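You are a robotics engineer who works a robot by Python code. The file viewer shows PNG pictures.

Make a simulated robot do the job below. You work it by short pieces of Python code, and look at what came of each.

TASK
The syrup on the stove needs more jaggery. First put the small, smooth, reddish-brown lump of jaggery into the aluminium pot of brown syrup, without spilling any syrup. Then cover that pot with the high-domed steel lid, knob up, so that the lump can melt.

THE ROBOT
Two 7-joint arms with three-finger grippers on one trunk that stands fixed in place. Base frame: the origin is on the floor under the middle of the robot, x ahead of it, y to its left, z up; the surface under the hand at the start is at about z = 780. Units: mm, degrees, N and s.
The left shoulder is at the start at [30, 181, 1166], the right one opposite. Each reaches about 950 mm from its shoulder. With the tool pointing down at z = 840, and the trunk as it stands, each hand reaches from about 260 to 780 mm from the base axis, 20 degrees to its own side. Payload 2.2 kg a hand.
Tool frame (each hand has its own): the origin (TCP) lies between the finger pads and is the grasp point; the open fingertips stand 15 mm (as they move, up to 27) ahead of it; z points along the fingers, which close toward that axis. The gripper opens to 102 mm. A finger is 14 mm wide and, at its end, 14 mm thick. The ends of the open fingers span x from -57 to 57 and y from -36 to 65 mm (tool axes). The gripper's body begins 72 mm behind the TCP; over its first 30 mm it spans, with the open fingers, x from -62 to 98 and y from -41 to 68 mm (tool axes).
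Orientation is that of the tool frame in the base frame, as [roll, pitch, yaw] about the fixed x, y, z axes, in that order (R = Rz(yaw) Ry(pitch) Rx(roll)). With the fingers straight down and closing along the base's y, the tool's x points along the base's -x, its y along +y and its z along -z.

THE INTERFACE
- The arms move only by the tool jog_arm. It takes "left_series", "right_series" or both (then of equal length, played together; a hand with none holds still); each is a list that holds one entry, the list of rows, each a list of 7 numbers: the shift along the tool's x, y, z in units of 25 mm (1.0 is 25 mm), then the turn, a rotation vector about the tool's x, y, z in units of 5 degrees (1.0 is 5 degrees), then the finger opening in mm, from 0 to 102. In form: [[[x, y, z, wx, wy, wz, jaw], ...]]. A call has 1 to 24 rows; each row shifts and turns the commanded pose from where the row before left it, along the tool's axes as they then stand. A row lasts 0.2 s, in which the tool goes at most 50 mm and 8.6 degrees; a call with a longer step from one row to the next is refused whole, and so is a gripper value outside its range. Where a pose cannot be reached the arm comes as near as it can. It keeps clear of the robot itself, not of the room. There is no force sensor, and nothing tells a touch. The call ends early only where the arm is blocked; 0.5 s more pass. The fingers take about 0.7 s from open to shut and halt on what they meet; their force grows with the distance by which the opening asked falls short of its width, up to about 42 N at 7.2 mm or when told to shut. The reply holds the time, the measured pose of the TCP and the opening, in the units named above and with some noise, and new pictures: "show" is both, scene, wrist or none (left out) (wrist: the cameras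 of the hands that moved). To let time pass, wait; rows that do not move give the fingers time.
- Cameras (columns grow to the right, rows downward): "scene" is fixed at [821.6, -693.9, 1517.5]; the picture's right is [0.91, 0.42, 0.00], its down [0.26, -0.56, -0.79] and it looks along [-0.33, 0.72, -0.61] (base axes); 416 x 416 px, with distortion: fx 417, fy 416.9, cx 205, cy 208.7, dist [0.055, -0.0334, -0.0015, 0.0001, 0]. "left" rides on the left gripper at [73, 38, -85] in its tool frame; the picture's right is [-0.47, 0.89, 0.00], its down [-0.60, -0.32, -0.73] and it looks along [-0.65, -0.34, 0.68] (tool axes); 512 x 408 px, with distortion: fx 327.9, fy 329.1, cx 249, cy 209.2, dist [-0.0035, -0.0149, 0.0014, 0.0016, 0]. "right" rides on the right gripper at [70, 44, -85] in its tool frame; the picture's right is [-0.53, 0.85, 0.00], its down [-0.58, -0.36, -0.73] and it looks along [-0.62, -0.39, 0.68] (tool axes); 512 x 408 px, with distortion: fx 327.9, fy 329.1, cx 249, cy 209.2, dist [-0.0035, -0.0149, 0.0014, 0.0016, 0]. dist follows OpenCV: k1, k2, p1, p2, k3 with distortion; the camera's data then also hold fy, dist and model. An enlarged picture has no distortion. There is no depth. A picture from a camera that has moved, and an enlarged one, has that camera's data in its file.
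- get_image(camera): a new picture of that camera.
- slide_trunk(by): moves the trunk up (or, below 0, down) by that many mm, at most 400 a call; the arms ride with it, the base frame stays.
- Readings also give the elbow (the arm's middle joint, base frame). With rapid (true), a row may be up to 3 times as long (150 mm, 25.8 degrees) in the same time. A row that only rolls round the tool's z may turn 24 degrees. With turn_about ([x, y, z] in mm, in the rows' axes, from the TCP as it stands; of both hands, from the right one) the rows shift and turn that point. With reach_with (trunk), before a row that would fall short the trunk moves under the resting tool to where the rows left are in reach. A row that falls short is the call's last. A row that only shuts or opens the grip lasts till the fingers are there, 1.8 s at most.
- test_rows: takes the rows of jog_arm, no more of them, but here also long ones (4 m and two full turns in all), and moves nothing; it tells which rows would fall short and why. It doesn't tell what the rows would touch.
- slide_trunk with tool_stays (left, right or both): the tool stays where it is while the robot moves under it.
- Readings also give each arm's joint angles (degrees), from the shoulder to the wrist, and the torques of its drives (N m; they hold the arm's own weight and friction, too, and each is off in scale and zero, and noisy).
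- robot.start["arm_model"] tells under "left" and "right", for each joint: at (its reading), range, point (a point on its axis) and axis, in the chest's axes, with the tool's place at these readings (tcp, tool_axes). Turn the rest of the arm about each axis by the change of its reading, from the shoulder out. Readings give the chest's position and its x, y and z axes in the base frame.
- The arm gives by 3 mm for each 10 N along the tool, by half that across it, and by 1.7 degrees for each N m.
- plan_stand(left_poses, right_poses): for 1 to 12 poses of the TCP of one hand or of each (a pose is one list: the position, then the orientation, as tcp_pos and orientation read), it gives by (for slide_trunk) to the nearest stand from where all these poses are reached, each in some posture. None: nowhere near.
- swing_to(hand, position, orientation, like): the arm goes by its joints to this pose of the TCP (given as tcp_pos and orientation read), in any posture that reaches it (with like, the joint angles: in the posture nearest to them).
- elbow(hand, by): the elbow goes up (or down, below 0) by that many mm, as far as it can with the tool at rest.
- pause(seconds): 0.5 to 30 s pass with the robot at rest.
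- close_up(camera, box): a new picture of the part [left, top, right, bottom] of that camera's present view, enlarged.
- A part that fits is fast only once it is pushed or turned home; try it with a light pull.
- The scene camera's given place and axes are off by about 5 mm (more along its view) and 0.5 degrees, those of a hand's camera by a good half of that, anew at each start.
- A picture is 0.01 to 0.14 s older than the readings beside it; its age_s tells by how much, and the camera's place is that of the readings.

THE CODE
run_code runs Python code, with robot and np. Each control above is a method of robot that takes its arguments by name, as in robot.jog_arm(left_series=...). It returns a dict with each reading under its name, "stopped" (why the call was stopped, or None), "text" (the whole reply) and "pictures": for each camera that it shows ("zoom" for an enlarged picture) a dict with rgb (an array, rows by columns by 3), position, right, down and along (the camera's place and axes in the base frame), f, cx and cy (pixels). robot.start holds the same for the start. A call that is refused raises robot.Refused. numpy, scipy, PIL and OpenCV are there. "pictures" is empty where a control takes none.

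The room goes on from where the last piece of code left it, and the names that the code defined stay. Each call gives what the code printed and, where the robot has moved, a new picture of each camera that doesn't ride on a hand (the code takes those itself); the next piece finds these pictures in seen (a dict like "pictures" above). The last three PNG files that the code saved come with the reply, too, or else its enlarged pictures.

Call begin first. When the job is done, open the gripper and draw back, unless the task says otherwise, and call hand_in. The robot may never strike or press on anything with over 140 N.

Request:
begin()

```text
The code runs in /workdir/runs/start0.
time_s: 0.0
left_tcp_pos: [582.5, 355.8, 1197.4]
left_orientation: [-180.0, -0.1, -180.0]
left_grip_width: 99.8
left_joint angles: [7.6, 30.8, -7.3, 74.4, -20.2, 79.9, -4.4]
left_joint torques: [-7.57, -19.66, -11.21, -9.38, 0.27, -0.08, -0.03]
left_elbow: [235.9, 313.1, 1454.8]
right_tcp_pos: [475.9, -135.0, 1279.7]
right_orientation: [-180.0, -0.1, 180.0]
right_grip_width: 99.7
right_joint angles: [-20.0, 3.9, 20.3, 77.6, -18.9, 85.5, 22.7]
right_joint torques: [-3.78, -11.27, -8.66, -5.88, -0.02, -0.08, 0.02]
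right_elbow: [145.9, -263.4, 1506.0]
trunk travel left (down, up): [-250.0, 290.0]
chest position: [4.9, 1.0, 1165.3]
chest axes: [[1.0, -0.0002, -0.003], [0.0002, 1.0, -0.0006], [0.003, 0.0006, 1.0]]
at 0 s; pictures: scene
```

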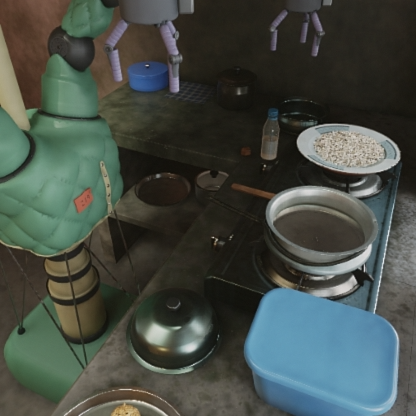

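```python
from PIL import Image
import json
print(robot.start.keys())
print(robot.start['arm_model'])
def sv(p,name,scale=1):
    im=Image.fromarray(np.asarray(p['rgb']).astype(np.uint8))
    if scale!=1: im=im.resize((int(im.width*scale),int(im.height*scale)),Image.LANCZOS)
    im.save(name)
L=robot.get_image(camera='left'); R=robot.get_image(camera='right')
print(L['text']); print({k:v for k,v in L['pictures']['left'].items() if k!='rgb'})
sv(L['pictures']['left'],'l.png',2); sv(R['pictures']['right'],'r.png',2)
Z=robot.close_up(camera='scene',box=[0,0,416,416]); print({k:(v if k!='rgb' else v.shape) for k,v in Z['pictures']['zoom'].items()})
sv(Z['pictures']['zoom'],'z.png')
```

```text
dict_keys(['stopped', 'text', 'time_s', 'left_tcp_pos', 'left_orientation', 'left_grip_width', 'left_joint angles', 'left_joint torques', 'left_elbow', 'right_tcp_pos', 'right_orientation', 'right_grip_width', 'right_joint angles', 'right_joint torques', 'right_elbow', 'trunk travel left (down, up)', 'chest position', 'chest axes', 'pictures', 'arm_model'])
{'left': {'at': [7.62, 30.82, -7.28, 74.37, -20.18, 79.85, -4.45], 'range': [[-129.0, 129.0], [-84.0, 118.0], [-26.0, 95.0], [2.0, 147.0], [-164.0, 164.0], [-115.0, 115.0], [-172.0, 172.0]], 'point': [[26.9, 123.2, -155.8], [26.5, 180.5, 1.5], [121.1, 247.5, 148.5], [229.3, 314.7, 290.9], [343.0, 336.7, 307.1], [573.9, 354.6, 266.8], [574.2, 354.7, 196.8]], 'axis': [[-0.0028, 0.3423, 0.9396], [-0.1316, 0.9313, -0.3397], [-0.1316, 0.9313, -0.3397], [-0.1316, 0.9313, -0.3397], [-0.9823, -0.0763, 0.1713], [-0.0774, 0.997, 0.0002], [-0.005, -0.0006, 1.0]], 'slides': [False, False, False, False, False, False, False], 'tcp': [575.0, 354.8, 38.3], 'tool_axes': [[-1.0, 0.0001, -0.005], [0.0001, 1.0, 0.0006], [0.005, 0.0006, -1.0]]}, 'right':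 {'at': [-20.03, 3.89, 20.3, 77.61, -18.87, 85.47, 22.72], 'range': [[-129.0, 129.0], [-84.0, 118.0], [-26.0, 95.0], [2.0, 147.0], [-164.0, 164.0], [-115.0, 115.0], [-172.0, 172.0]], 'point': [[26.9, -124.4, -156.0], [26.5, -181.9, 1.3], [37.9, -242.0, 178.3], [142.0, -259.5, 337.4], [251.0, -227.2, 365.1], [467.1, -136.7, 347.7], [467.5, -136.6, 277.7]], 'axis': [[0.0028, 0.3435, -0.9392], [-0.3435, 0.8824, 0.3217], [-0.3435, 0.8824, 0.3217], [-0.3435, 0.8824, 0.3217], [0.9199, 0.3851, -0.074], [-0.3862, 0.9224, -0.001], [0.0049, 0.001, -1.0]], 'slides': [False, False, False, False, False, False, False], 'tcp': [468.3, -136.5, 119.2], 'tool_axes': [[-1.0, 0.0, -0.0049], [0.0, 1.0, 0.001], [0.0049, 0.001, -1.0]]}}
taken
{'position': array([ 511.3,  395.1, 1283.7]), 'right': array([ 0.4641,  0.8858, -0.001 ]), 'down': array([ 0.6055, -0.3163,  0.7303]), 'along': array([ 0.6466, -0.3396, -0.6831]), 'f': 327.9, 'cx': 249.0, 'cy': 209.2, 'fy': 329.1, 'dist': array([-0.0035, -0.0149,  0.0014,  0.0016,  0.    ]), 'model': 'radial', 'age_s': 0.038}
{'position': array([ 821.6, -693.9, 1517.5]), 'right': array([0.9075, 0.4201, 0.    ]), 'down': array([ 0.257 , -0.5553, -0.791 ]), 'along': array([-0.3323,  0.7178, -0.6119]), 'f': 421.7, 'cx': 205.0, 'cy': 208.1, 'age_s': 0.023, 'rgb': (416, 416, 3)}
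at 0 s; pictures: l.png, r.png, z.png
```

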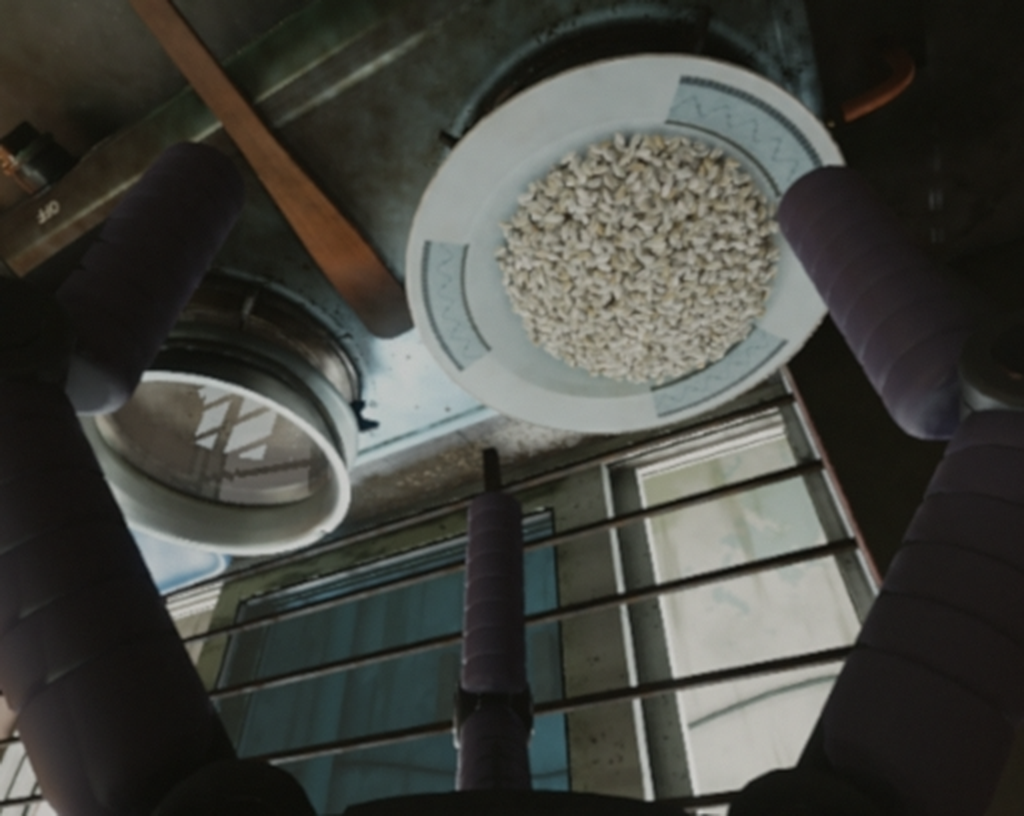

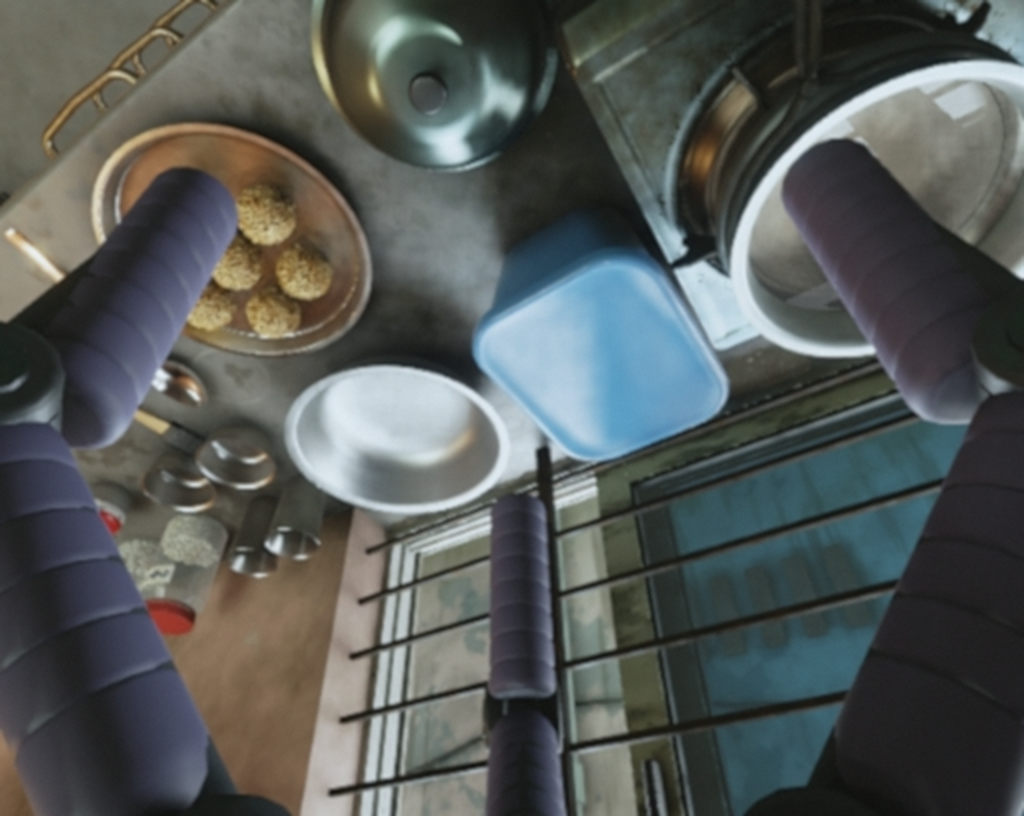

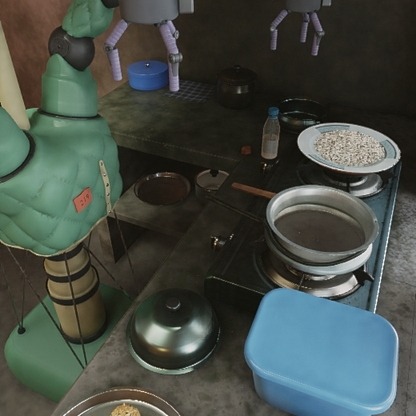

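```python
def zoom(cam,box,name,scale=2,gamma=0.7):
    Z=robot.close_up(camera=cam,box=box); p=Z['pictures']['zoom']
    a=np.asarray(p['rgb']).astype(float)/255
    im=Image.fromarray((a**gamma*255).astype(np.uint8))
    im=im.resize((int(im.width*scale),int(im.height*scale)),Image.LANCZOS); im.save(name)
    return p
z1=zoom('scene',[190,90,320,220],'z1.png')
z2=zoom('scene',[200,150,400,350],'z2.png')
z3=zoom('scene',[110,265,240,395],'z3.png')
for z in (z1,z2,z3): print({k:v for k,v in z.items() if k!='rgb'})
```

```text
{'position': array([ 821.6, -693.9, 1517.5]), 'right': array([0.9075, 0.4201, 0.    ]), 'down': array([ 0.257 , -0.5553, -0.791 ]), 'along': array([-0.3323,  0.7178, -0.6119]), 'f': 1339.8, 'cx': 48.0, 'cy': 379.3, 'age_s': 0.023}
{'position': array([ 821.6, -693.9, 1517.5]), 'right': array([0.9075, 0.4201, 0.    ]), 'down': array([ 0.257 , -0.5553, -0.791 ]), 'along': array([-0.3323,  0.7178, -0.6119]), 'f': 870.4, 'cx': 11.7, 'cy': 122.2, 'age_s': 0.023}
{'position': array([ 821.6, -693.9, 1517.5]), 'right': array([0.9075, 0.4201, 0.    ]), 'down': array([ 0.257 , -0.5553, -0.791 ]), 'along': array([-0.3323,  0.7178, -0.6119]), 'f': 1338.2, 'cx': 303.7, 'cy': -178.9, 'age_s': 0.023}
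at 0 s; pictures: z1.png, z2.png, z3.png
```

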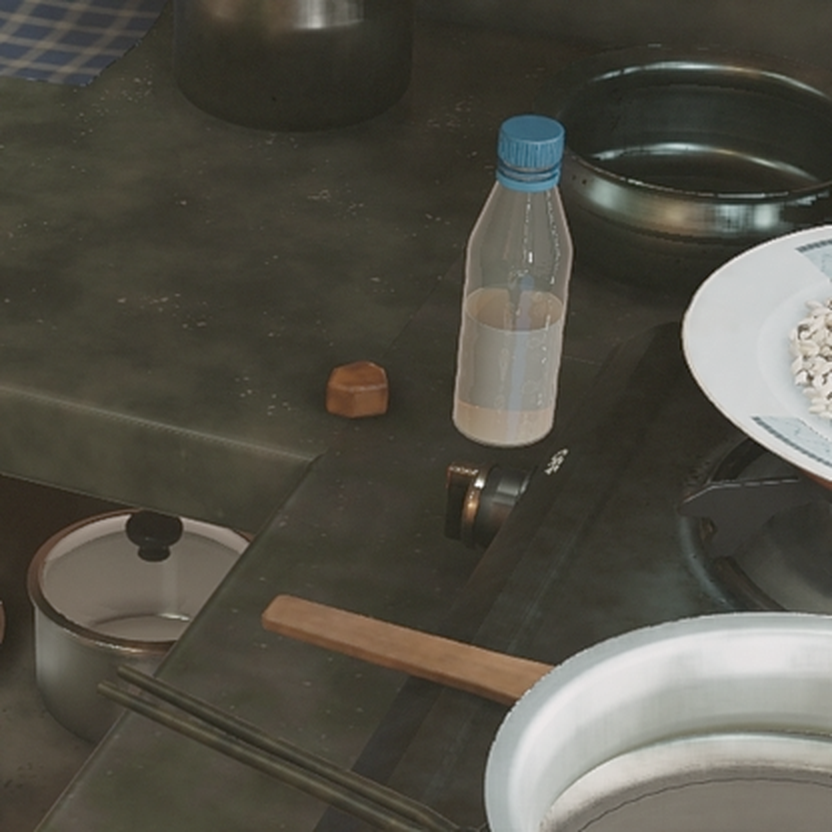

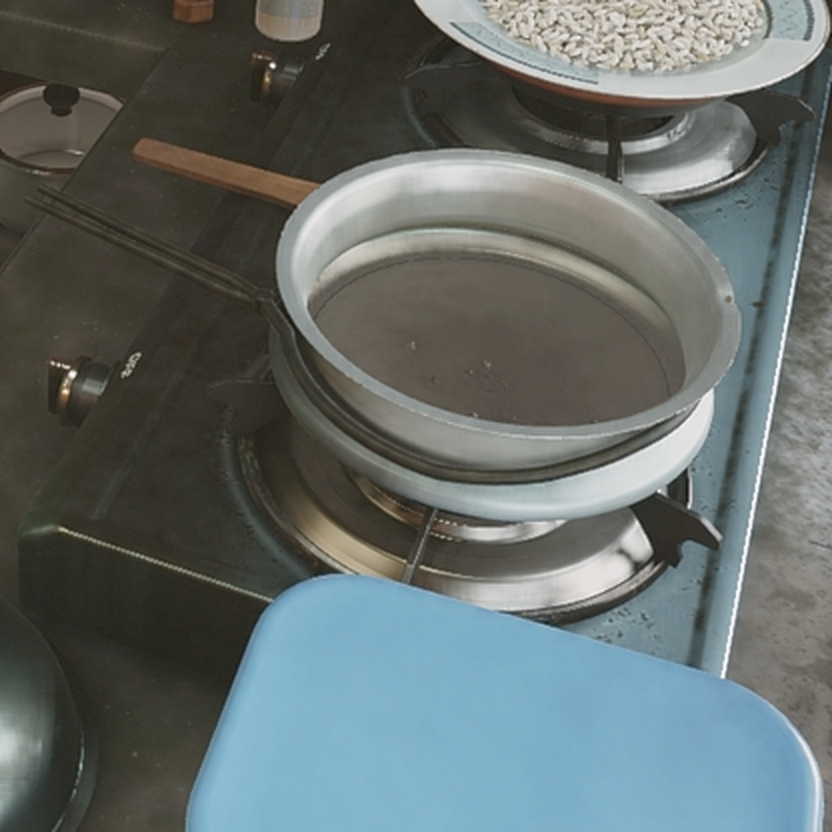

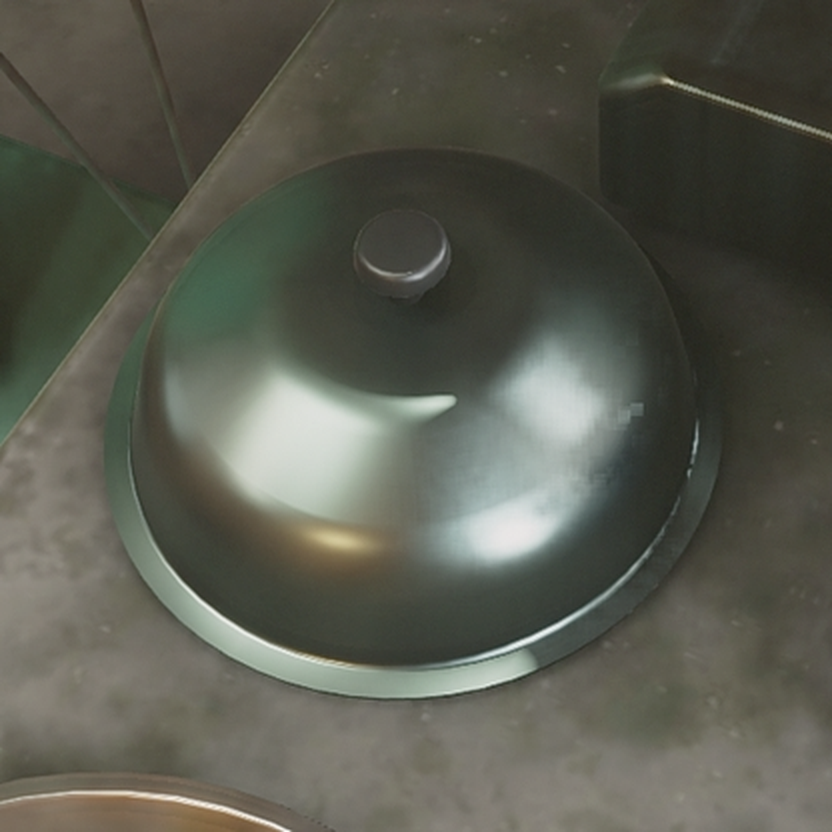

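```python
import cv2
from scipy.spatial.transform import Rotation as Rot
from scipy.optimize import least_squares
np.set_printoptions(precision=1,suppress=True)
def KD(p):
    K=np.array([[p['f'],0,p['cx']],[0,p.get('fy',p['f']),p['cy']],[0,0,1.]])
    return K,np.array(p.get('dist',np.zeros(5)),float)
def ray(p,u,v):
    K,D=KD(p)
    x,y=cv2.undistortPoints(np.array([[[u,v]]],float),K,D)[0,0]
    d=x*np.array(p['right'])+y*np.array(p['down'])+np.array(p['along'])
    return np.array(p['position'],float),d/np.linalg.norm(d)
def onz(p,u,v,z):
    o,d=ray(p,u,v); return o+d*(z-o[2])/d[2]
def proj(p,P):
    K,D=KD(p); P=np.atleast_2d(np.array(P,float))-np.array(p['position'])
    M=np.array([p['right'],p['down'],p['along']]); C=P@M.T
    return cv2.projectPoints(C,np.zeros(3),np.zeros(3),K,D)[0][:,0]
def tri(obs):
    A=np.zeros((3,3));b=np.zeros(3);rs=[]
    for p,u,v in obs:
        o,d=ray(p,u,v);M=np.eye(3)-np.outer(d,d);A+=M;b+=M@o;rs.append((o,M))
    X=np.linalg.solve(A,b); return X,[round(float(np.linalg.norm(M@(X-o))),1) for o,M in rs]
def s2(u): return (u+0.5)/2-0.5
l0=L['pictures']['left'];r0=R['pictures']['right']
print('lump',onz(z1,s2(357),s2(398),790))
print('bottle',onz(z1,s2(503),s2(422),780))
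print('knob',tri([(z3,s2(402),s2(243)),(r0,s2(428),s2(94))]))
for u,v in [(105,450),(720,420),(410,700)]: print(onz(z3,s2(u),s2(v),782))
print('notch',tri([(z2,s2(729),s2(298)),(l0,s2(325),s2(530))]))
print('counter corner',onz(z1,s2(322),s2(457),780))
```

```text
lump [420.3 506.1 790. ]
bottle [494.9 531.5 780. ]
knob (array([ 537.1, -233.4,  868.2]), [1.5, 1.5])
[ 453.8 -286.3  782. ]
[ 629.6 -192.2  782. ]
[ 584.6 -322.   782. ]
notch (array([857.8,  48.5, 974.8]), [0.8, 0.8])
counter corner [419.6 457.  780. ]
at 0 s; pictures: none, as the robot has not moved
```

```python
S=dict(robot.start)
def upd(r):
    for k,v in r.items():
        if k not in('pictures',): S[k]=v
    return r
def pose(h):
    return np.array(S[h+'_tcp_pos'],float),Rot.from_euler('xyz',S[h+'_orientation'],degrees=True)
JAW={'left':100.,'right':100.}
def down(yaw=0):
    return Rot.from_euler('z',yaw,degrees=True)*Rot.from_euler('y',180,degrees=True)
def mkrows(p0,R0,p1,R1,jaw,step=25,astep=6,ease=True):
    p1=np.array(p1,float)
    rv=(R0.inv()*R1).as_rotvec(); d=np.linalg.norm(p1-p0); a=np.degrees(np.linalg.norm(rv))
    n=max(1,int(np.ceil(max(d/step,a/astep))))
    if ease and n>=2:
        w=np.array([0.5]+[1]*(n-1)+[0.5]); 
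    else: w=np.ones(n)
    w=w/w.sum(); rows=[];R=R0
    for f in w:
        s=R.inv().apply((p1-p0)*f)/25; t=np.degrees(rv*f)/5
        rows.append([*map(float,s),*map(float,t),float(jaw)]); R=R*Rot.from_rotvec(rv*f)
    return rows
def report(h):
    p,R=pose(h); print(h,p,S[h+'_orientation'],'grip',S[h+'_grip_width'],'q',S[h+'_joint angles'],'elb',S[h+'_elbow'],'stopped',S['stopped'])
def move(h,p1=None,R1=None,jaw=None,step=25,astep=6,test=False,quiet=False):
    p0,R0=pose(h)
    if p1 is None:p1=p0
    if R1 is None:R1=R0
    if jaw is not None and not test: JAW[h]=jaw
    rows=mkrows(p0,R0,p1,R1,JAW[h],step,astep)
    if test:
        r=robot.test_rows(**{h+'_series':[rows[:24]]}); print(r['text']); return r
    for i in range(0,len(rows),24):
        r=upd(robot.jog_arm(**{h+'_series':[rows[i:i+24]]}))
        if r['stopped']: print(r['text']); break
    if not quiet: report(h)
    return r
def grip(h,w,n=1):
    JAW[h]=w
    r=upd(robot.jog_arm(**{h+'_series':[[[0,0,0,0,0,0,float(w)]]*n]})); report(h); return r
def pic(cam,name,scale=2,gamma=0.7):
    p=robot.get_image(camera=cam)['pictures'][cam]
    a=np.asarray(p['rgb']).astype(float)/255
    im=Image.fromarray((a**gamma*255).astype(np.uint8))
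    im=im.resize((int(im.width*scale),int(im.height*scale)),Image.LANCZOS); im.save(name); return p
g1=zoom('scene',[90,0,210,120],'g1.png')
g2=zoom('scene',[255,0,345,90],'g2.png')
move('left',[350,500,1100],down(0),test=True)
```

```text
every row is in reach
at 0 s; pictures: scene, g1.png, g2.png
```

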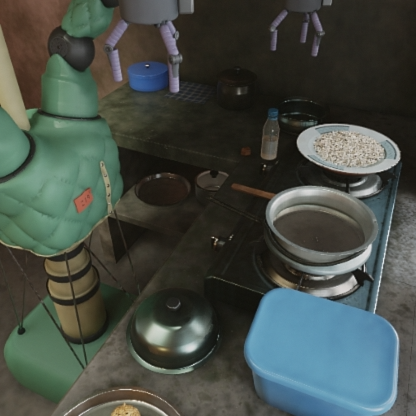

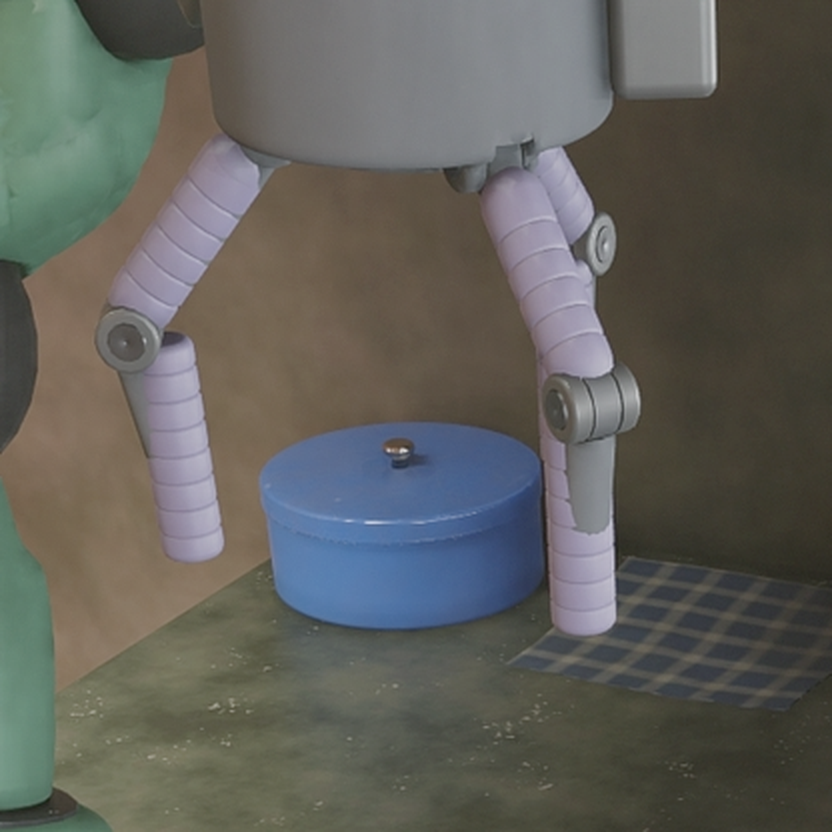

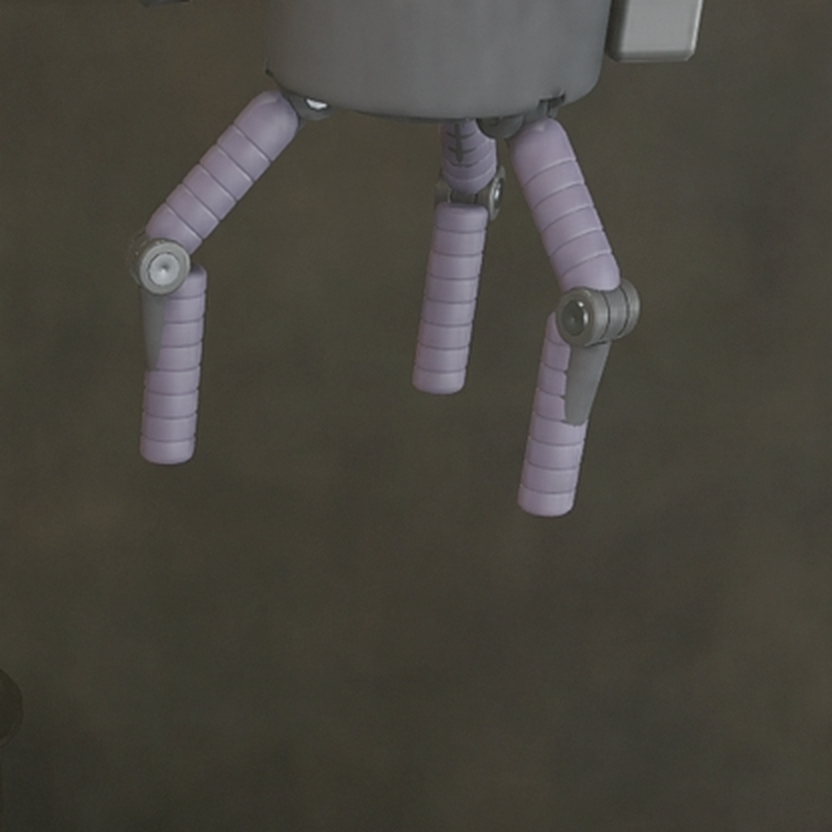

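```python
move('left',[340,490,1120],down(30))
move('left',[330,490,1020],down(30))
l1=pic('left','l.png')
print(proj(l1,[420,506,790]))
```

```text
left [ 338.1  489.2 1120.1] [-179.9, 0.1, -150.0] grip 99.8 q [36.3, 0.6, 0.8, 110.5, -19.1, 57.1, 2.4] elb [66.0, 335.1, 1508.0] stopped None
left [ 328.6  490.2 1020.5] [-179.9, 0.0, -150.0] grip 99.8 q [41.2, 4.9, 7.4, 114.3, -22.5, 41.9, 4.0] elb [97.8, 361.8, 1484.9] stopped None
[[261.6 100.1]]
at 5 s; pictures: scene, l.png
```

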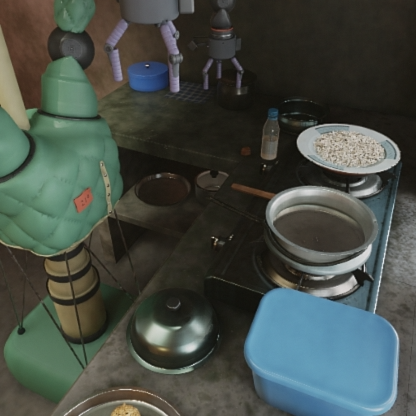

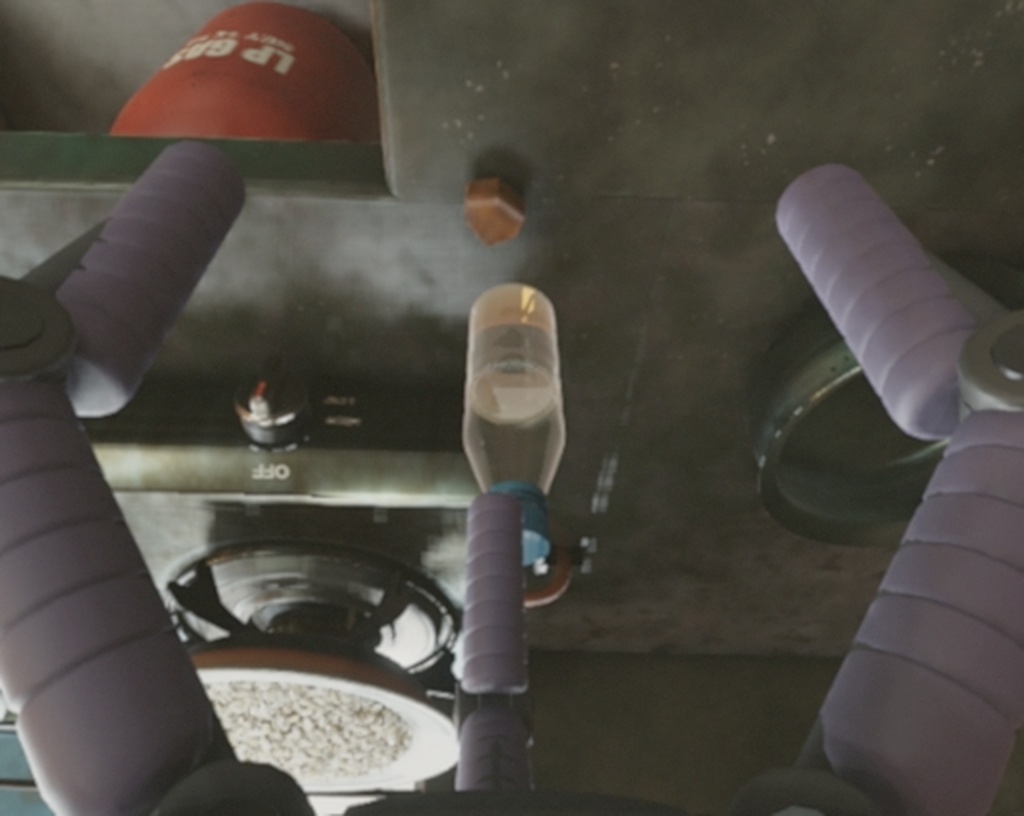

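```python
print('lump',tri([(z1,s2(357),s2(390)),(l1,s2(494),s2(208))]))
print('cap',tri([(z1,s2(532),s2(128)),(l1,s2(520),s2(548))]))
print('corner',tri([(z1,s2(322),s2(457)),(l1,s2(397),s2(196))]))
print('bottle base',onz(l1,s2(513),s2(284),780), onz(l1,s2(470),s2(318),782),onz(l1,s2(555),s2(318),782))
zl1=zoom('left',[207,64,287,144],'zl1.png')
move('left',[350,490,900],down(30))
l2=pic('left','l.png')
c=proj(l2,[426,493,792])[0];print(c)
zl2=zoom('left',[int(c[0]-50),int(c[1]-50),int(c[0]+50),int(c[1]+50)],'zl2.png')
```

```text
lump (array([421.8, 492.2, 800.9]), [3.2, 3.2])
cap (array([497.4, 507.6, 955.1]), [4.8, 4.8])
corner (array([422.9, 441. , 788.6]), [2.4, 2.4])
bottle base [479.4 503.9 780. ] [504.4 478.5 782. ] [502.3 531.3 782. ]
left [351.4 491.9 901.4] [-179.9, 0.0, -150.0] grip 99.8 q [43.4, 17.6, 14.6, 108.3, -30.9, 28.6, 12.3] elb [167.1, 412.1, 1418.6] stopped None
[248.6 160.7]
at 7 s; pictures: scene, zl1.png, l.png, zl2.png
```

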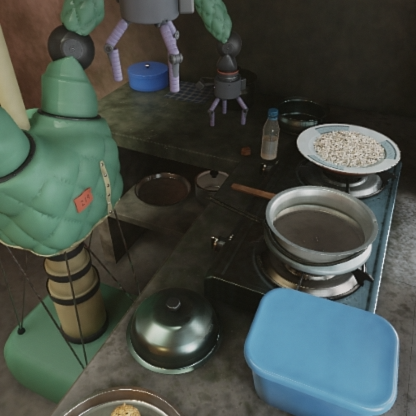

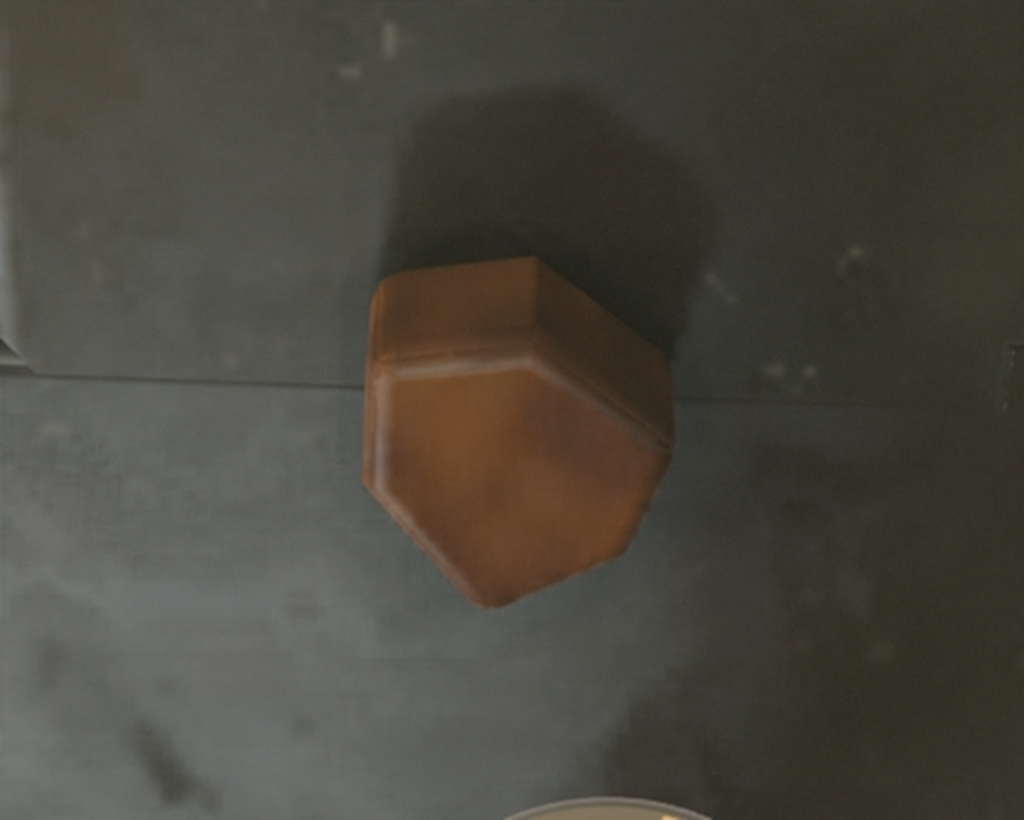

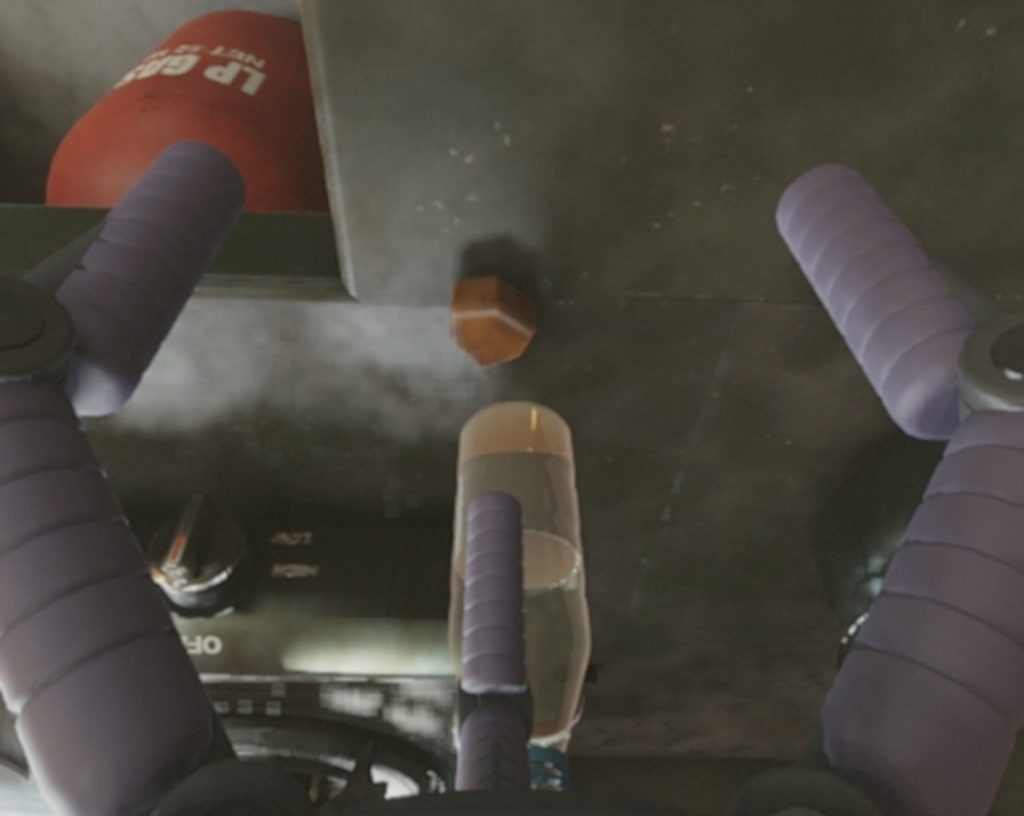

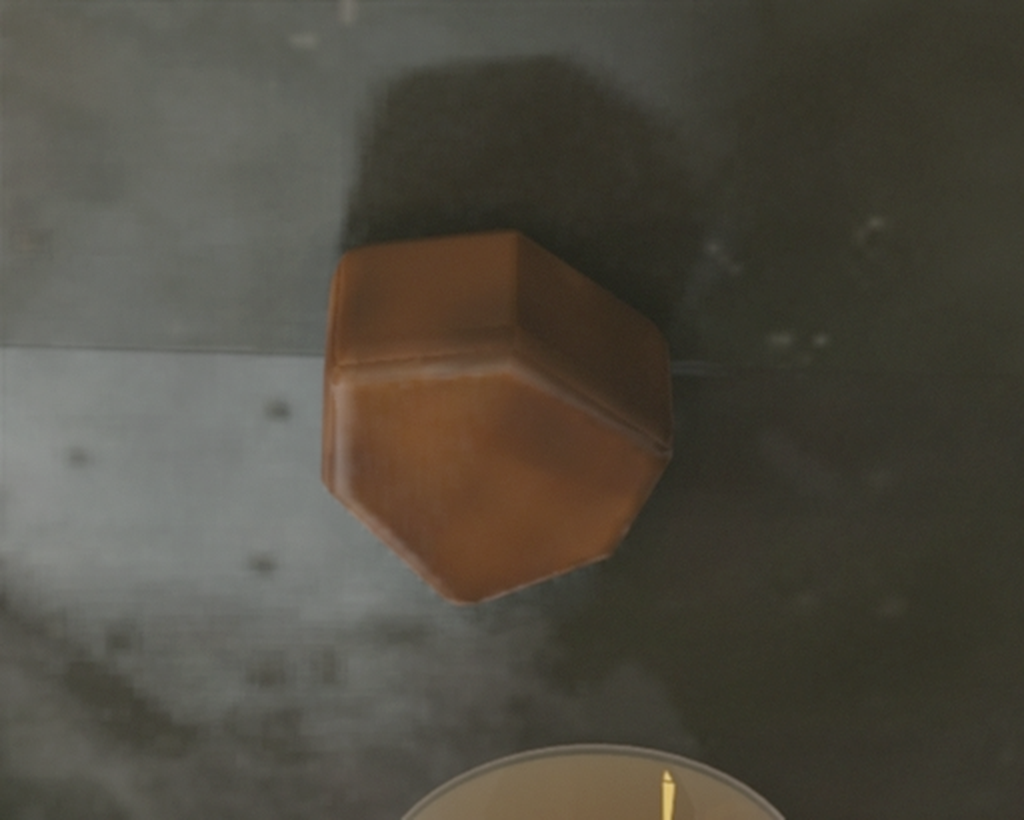

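```python
pairs={'botA':((535,257),(517,231)),'botB':((383,280),(343,254)),'speck':((808,372),(821,341)),'speck2':((855,253),(876,223)),'speck3':((349,72),(303,41)),
'tF':((490,607),(465,603)),'tE':((625,552),(606,558)),'tD':((673,447),(671,452)),'tG':((364,484),(323,482)),'tA':((533,350),(514,350)),'tB':((375,370),(333,375))}
for k,(a,b) in pairs.items():
    print(k,tri([(zl1,s2(a[0]),s2(a[1])),(zl2,s2(b[0]),s2(b[1]))]), onz(zl2,s2(b[0]),s2(b[1]),780 if k[0]!='t' else 800))
print('bottle',onz(zl2,s2(595),s2(745),781))
```

```text
botA (array([411.4, 492.5, 783.8]), [0.1, 0.1]) [414.  492.5 780. ]
botB (array([414. , 477. , 784.5]), [0.3, 0.3]) [417.2 476.5 780. ]
speck (array([424. , 521.6, 781.8]), [0.1, 0.1]) [425.3 521.8 780. ]
speck2 (array([411.1, 525.2, 780.9]), [0.1, 0.1]) [411.8 525.2 780. ]
speck3 (array([393.6, 473.6, 782.7]), [0.2, 0.2]) [395.2 473.2 780. ]
tF (array([441.4, 488.9, 800.7]), [0.2, 0.2]) [442.  488.7 800. ]
tE (array([432.7, 502. , 803.5]), [0.7, 0.7]) [435.8 501.6 800. ]
tD (array([422.1, 506.7, 801.1]), [0.2, 0.2]) [423.  506.6 800. ]
tG (array([428.6, 475.7, 799.1]), [0.2, 0.2]) [427.8 475.5 800. ]
tA (array([413.8, 492.4, 798. ]), [0.2, 0.2]) [412.3 492.2 800. ]
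tB (array([415. , 476.8, 800.9]), [0.2, 0.2]) [415.6 476.5 800. ]
bottle [480.  503.6 781. ]
at 7 s; pictures: none, as the robot has not moved
```

```python
move('left',[350,490,1000],down(30))
move('right',[560,-60,1180],down(45),test=True)
move('right',[560,-60,1180],down(45))
r1=pic('right','r.png')
```

```text
left [ 350.8  488.2 1000.7] [179.9, 0.1, -150.0] grip 99.8 q [39.8, 8.1, 9.6, 110.8, -24.0, 40.7, 7.0] elb [121.1, 373.4, 1470.6] stopped None
every row is in reach
right [ 558.4  -60.4 1182.2] [-179.8, 0.2, -135.2] grip 99.7 q [-20.5, 21.8, 21.3, 68.8, -19.5, 75.8, -18.3] elb [241.5, -205.8, 1460.7] stopped None
at 11 s; pictures: scene, r.png
```

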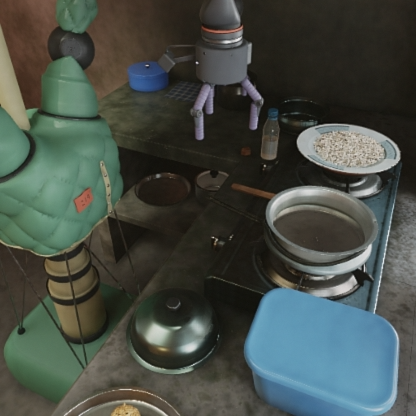

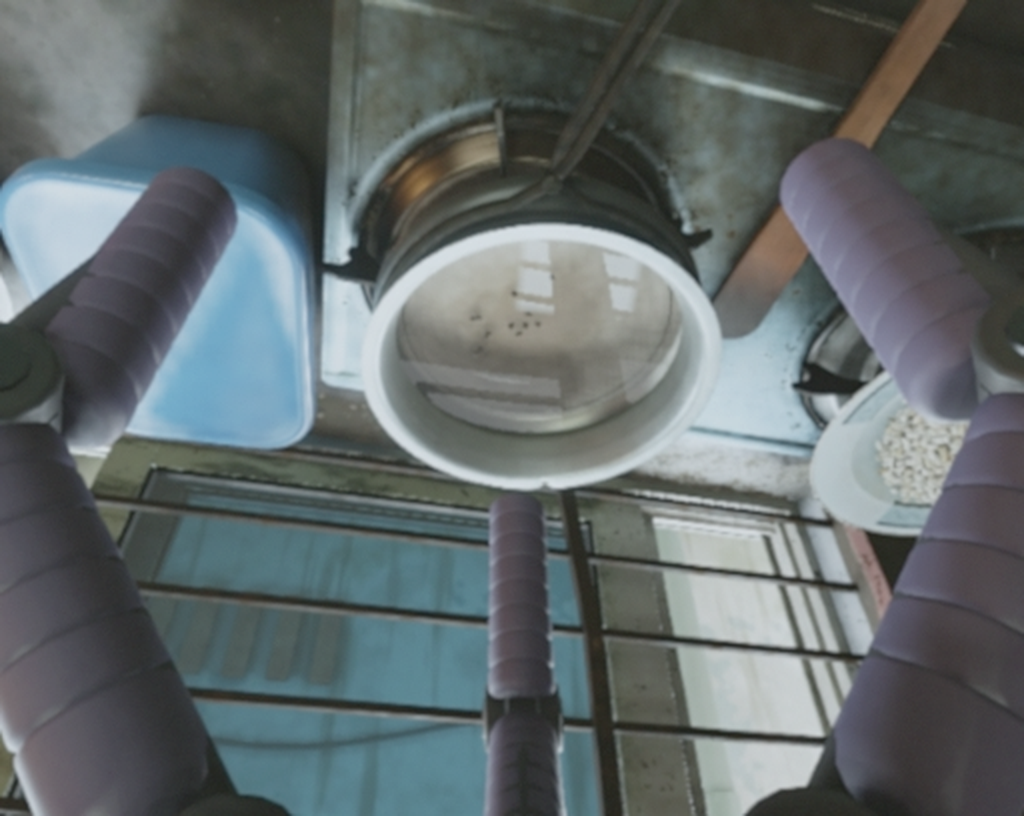

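```python
zr1=zoom('right',[165,85,375,255],'zr1.png',gamma=1)
move('right',[640,-20,1100],down(45))
r2=pic('right','r.png')
print(proj(r2,[757,5,975]))
zr2=zoom('right',[110,50,410,290],'zr2.png',gamma=1)
```

```text
right [ 640.5  -21.7 1098.6] [-180.0, -0.1, -134.8] grip 99.7 q [-18.7, 42.0, 18.0, 53.0, -19.8, 74.5, -20.0] elb [320.6, -159.1, 1387.6] stopped None
[[250.1 194.1]]
at 13 s; pictures: scene, zr1.png, r.png, zr2.png
```

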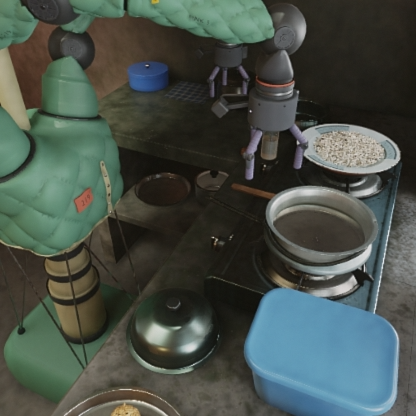

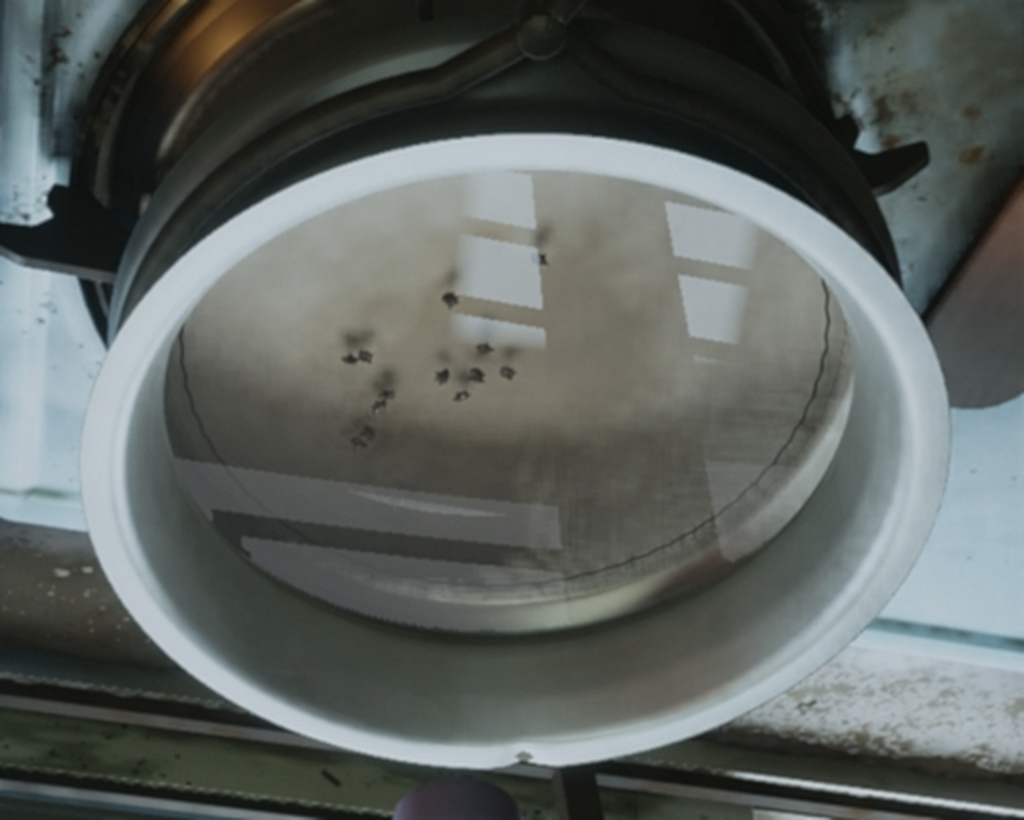

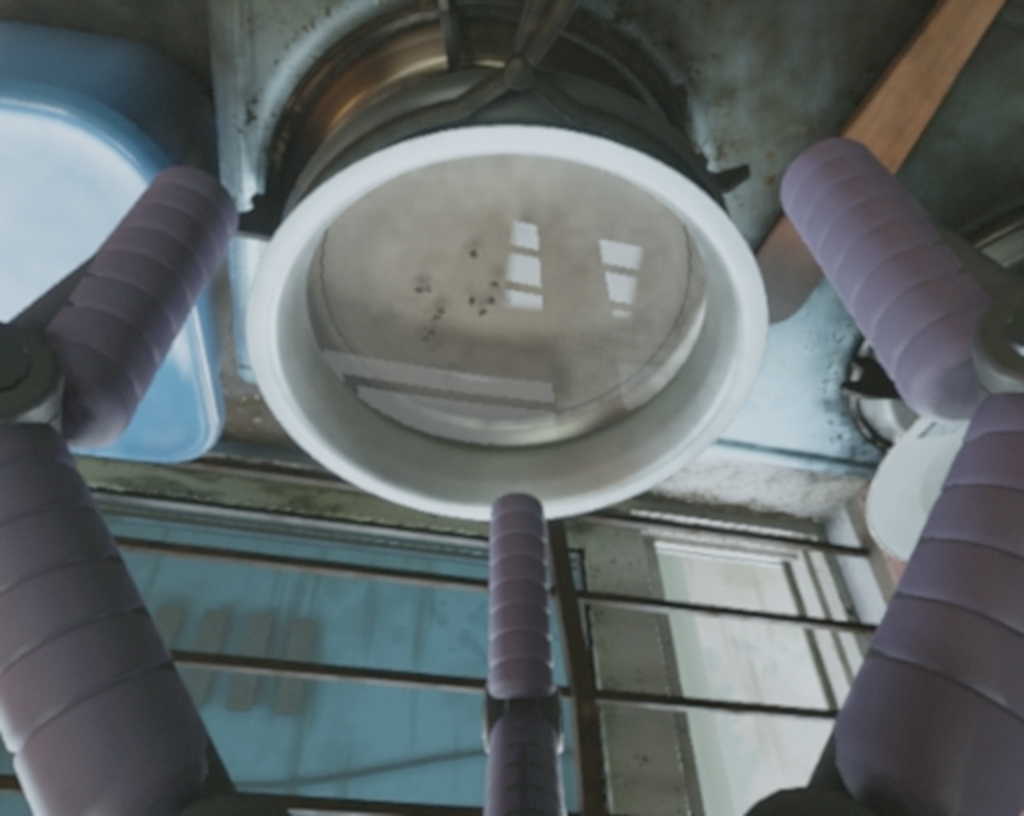

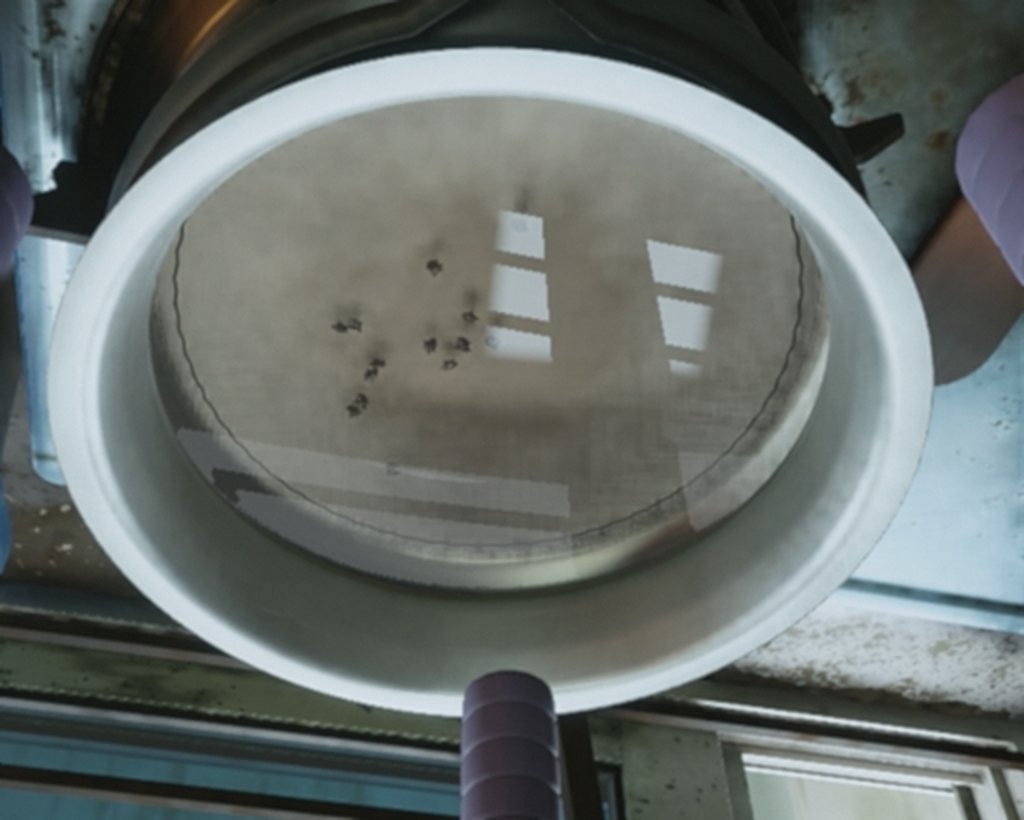

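```python
def fitc(views,x0,fixr=None):
    def res(x):
        out=[]
        for p,pts in views:
            for u,v in pts:
                P=onz(p,s2(u),s2(v),x[2]); out.append(np.hypot(P[0]-x[0],P[1]-x[1])-(x[3] if fixr is None else fixr))
        return out
    r=least_squares(res,x0); return r.x,np.round(np.std(r.fun),2)
rim1=[(530,133),(300,186),(150,292),(80,460),(130,610),(300,733),(470,768),(700,735),(870,622),(950,430),(900,290),(750,178)]
rim2=[(490,47),(250,97),(110,215),(48,390),(100,555),(270,675),(440,714),(700,678),(850,578),(934,380),(868,203),(700,85)]
rimS=[(277,265),(470,150),(740,320),(550,438),(400,405),(320,185),(650,196),(700,398)]
print(fitc([(zr1,rim1),(zr2,rim2)],[757,5,975,110]))
print(fitc([(zr1,rim1),(zr2,rim2),(z2,rimS)],[757,5,975,110]))
sy1=[(165,400),(200,505),(330,600),(500,635),(680,598),(800,510),(853,390)]
sy2=[(150,330),(180,440),(300,548),(480,592),(650,560),(770,478),(830,340)]
syS=[(330,262),(440,229),(560,245),(660,305),(685,365)]
print(fitc([(zr1,sy1),(zr2,sy2)],[757,5,935,95]))
print(fitc([(zr1,sy1),(zr2,sy2),(z2,syS)],[757,5,935,95]))
print('speck',tri([(zr1,s2(450),s2(299)),(zr2,s2(434),s2(266))]))
print('notch',tri([(zr1,s2(524),s2(757)),(z2,s2(729),s2(298)),(l0,s2(325),s2(530))]))
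print(robot.plan_stand(right_poses=[[757,5,1050,180,0,-135],[757,5,1100,180,0,-135]])['text'])
print(robot.plan_stand(left_poses=[[740,30,970,180,0,-180]])['text'])
```

```text
(array([747.5,   5.5, 976.6, 108.1]), np.float64(1.21))
(array([749.5,   8.1, 976.8, 109.5]), np.float64(4.42))
(array([734.4,   2.5, 952.3,  87.8]), np.float64(1.11))
(array([749.3,   8.6, 937.4,  93.6]), np.float64(5.25))
speck (array([734.9, -12.8, 907.6]), [1.0, 1.0])
notch (array([857.8,  44.3, 971.9]), [6.9, 5.3, 2.3])
by: None
by: None
at 13 s; pictures: scene
```

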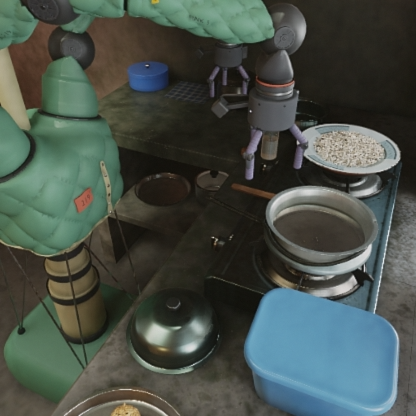

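```python
def fitc2(p,pts,cx,cy,z0,r0):
    def res(x): return [np.hypot(*(onz(p,s2(u),s2(v),x[0])[:2]-[cx,cy]))-x[1] for u,v in pts]
    r=least_squares(res,[z0,r0]); return r.x,np.round(np.std(r.fun),2)
for p,rim,sy in((zr1,rim1,sy1),(zr2,rim2,sy2),(z2,rimS,syS)):
    def res(x): return [np.hypot(*(onz(p,s2(u),s2(v),976)[:2]-x[:2]))-x[2] for u,v in rim]
    r=least_squares(res,[750,5,108]); print(r.x,np.std(r.fun),fitc2(p,sy,r.x[0],r.x[1],940,92))
def tilt(az,th,yaw):
    # tool z leans by th toward azimuth az
    ax=np.array([np.sin(np.radians(az)),-np.cos(np.radians(az)),0])
    return Rot.from_rotvec(ax*np.radians(th))*down(yaw)
def P6(p,R): return [*map(float,p),*map(float,R.as_euler('xyz',degrees=True))]
for th in (6,8,10,12,15):
    R=tilt(15,th,45); zt=R.apply([0,0,1])
    print(th,robot.plan_stand(right_poses=[P6(np.array([752,6,z])-15*zt,R) for z in (1058,1100)])['text'])
for th in (5,10,15):
    R=tilt(-13,th,0); zt=R.apply([0,0,1])
    print(th,robot.plan_stand(left_poses=[P6(np.array([735,10,z])-20*zt,R) for z in (950,1050)])['text'])
```

```text
[746.7   6.  108.3] 0.4063640849961787 (array([935.1,  93.3]), np.float64(1.03))
[749.5   5.4 108.6] 0.7736934155946538 (array([935.5,  93.4]), np.float64(0.74))
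[755.   16.9 112.8] 1.1859163836400912 (array([934.7,  97.1]), np.float64(1.51))
6 by: None
8 by: None
10 by: None
12 by: None
15 by: 100.0
5 by: None
10 by: None
15 by: None
at 13 s; pictures: scene
```

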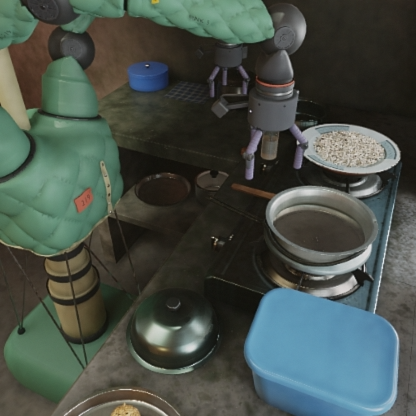

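```python
AM=robot.start['arm_model']
def fk(h,q):
    m=AM[h]; R=np.eye(3); t=np.zeros(3); pts=[]
    for i in range(7):
        a=np.array(m['axis'][i]);p=np.array(m['point'][i]); Ri=Rot.from_rotvec(a/np.linalg.norm(a)*np.radians(q[i]-m['at'][i])).as_matrix()
        pts.append(R@p+t)
        t=t+R@(p-Ri@p); R=R@Ri
    return R@np.array(m['tcp'])+t, R@np.array(m['tool_axes']).T, pts
def chest(): return np.array(S['chest position']),np.array(S['chest axes']).T
for h in('left','right'):
    p,R,pts=fk(h,S[h+'_joint angles']); c,C=chest(); print(c,C@p+c,S[h+'_tcp_pos'])
def ik(h,p,R,dz=0,q0=None):
    c,C=chest(); c=c+[0,0,dz]; pt=C.T@(np.array(p)-c); Rt=C.T@R.as_matrix()
    rg=np.array(AM[h]['range']); q0=np.array(S[h+'_joint angles'] if q0 is None else q0)
    def res(q):
        a,B,_=fk(h,q); return np.r_[a-pt,300*Rot.from_matrix(B@Rt.T).as_rotvec(),0.002*(q-q0)]
    r=least_squares(res,np.clip(q0,rg[:,0]+1,rg[:,1]-1),bounds=(rg[:,0],rg[:,1]))
    return r.x,round(float(np.linalg.norm(r.fun[:6])),1)
for th in (6,8,10,12,15,20):
    R=tilt(15,th,45); zt=R.apply([0,0,1]); print('R',th,ik('right',np.array([750,6,1060])-15*zt,R,dz=120))
for th in (5,10,15,20,25):
    R=tilt(-13,th,0); zt=R.apply([0,0,1]); print('L',th,ik('left',np.array([735,10,950])-20*zt,R))
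for th in (20,25,30):
    R=tilt(-13,th,0); zt=R.apply([0,0,1])
    print(th,robot.plan_stand(left_poses=[P6(np.array([735,10,z])-20*zt,R) for z in (950,1050)])['text'])
```

```text
[   3.6    2.8 1164.4] [ 347.2  489.  1002.6] [350.8, 488.3, 1000.4]
[   3.6    2.8 1164.4] [ 636.3  -21.1 1101.3] [640.5, -21.7, 1098.6]
R 6 (array([-14. ,  80.3,   1.6,  25.4, -20.2,  72.5, -25.9]), 0.0)
R 8 (array([-14. ,  74.6,   6.6,  29.5, -20.9,  67.2, -24.6]), 0.0)
R 10 (array([-13.9,  70.4,  10.2,  32.8, -21.5,  62.8, -23.5]), 0.0)
R 12 (array([-13.9,  66.9,  13.2,  35.6, -22.3,  58.6, -22.4]), 0.0)
R 15 (array([-13.8,  62.5,  17. ,  39.2, -23.6,  52.9, -20.8]), 0.0)
R 20 (array([-13.6,  56.4,  22.4,  44.1, -26.4,  44.1, -17.8]), 0.0)
L 5 (array([-13.9,  75.8,  -4.7,  41.6, -21.1,  68.4,  21.1]), 0.0)
L 10 (array([-13.9,  68.6,  -1.1,  51.4, -23.2,  57.7,  24.1]), 0.0)
L 15 (array([-13.8,  63.2,   1.9,  58.7, -26.1,  48.4,  27.4]), 0.0)
L 20 (array([-13.6,  58.6,   5.1,  64.4, -30.2,  39.8,  31.6]), 0.0)
L 25 (array([-13.4,  54.4,   8.8,  68.6, -36.2,  31.9,  37.4]), 0.0)
20 by: None
25 by: None
30 by: None
at 13 s; pictures: scene
```

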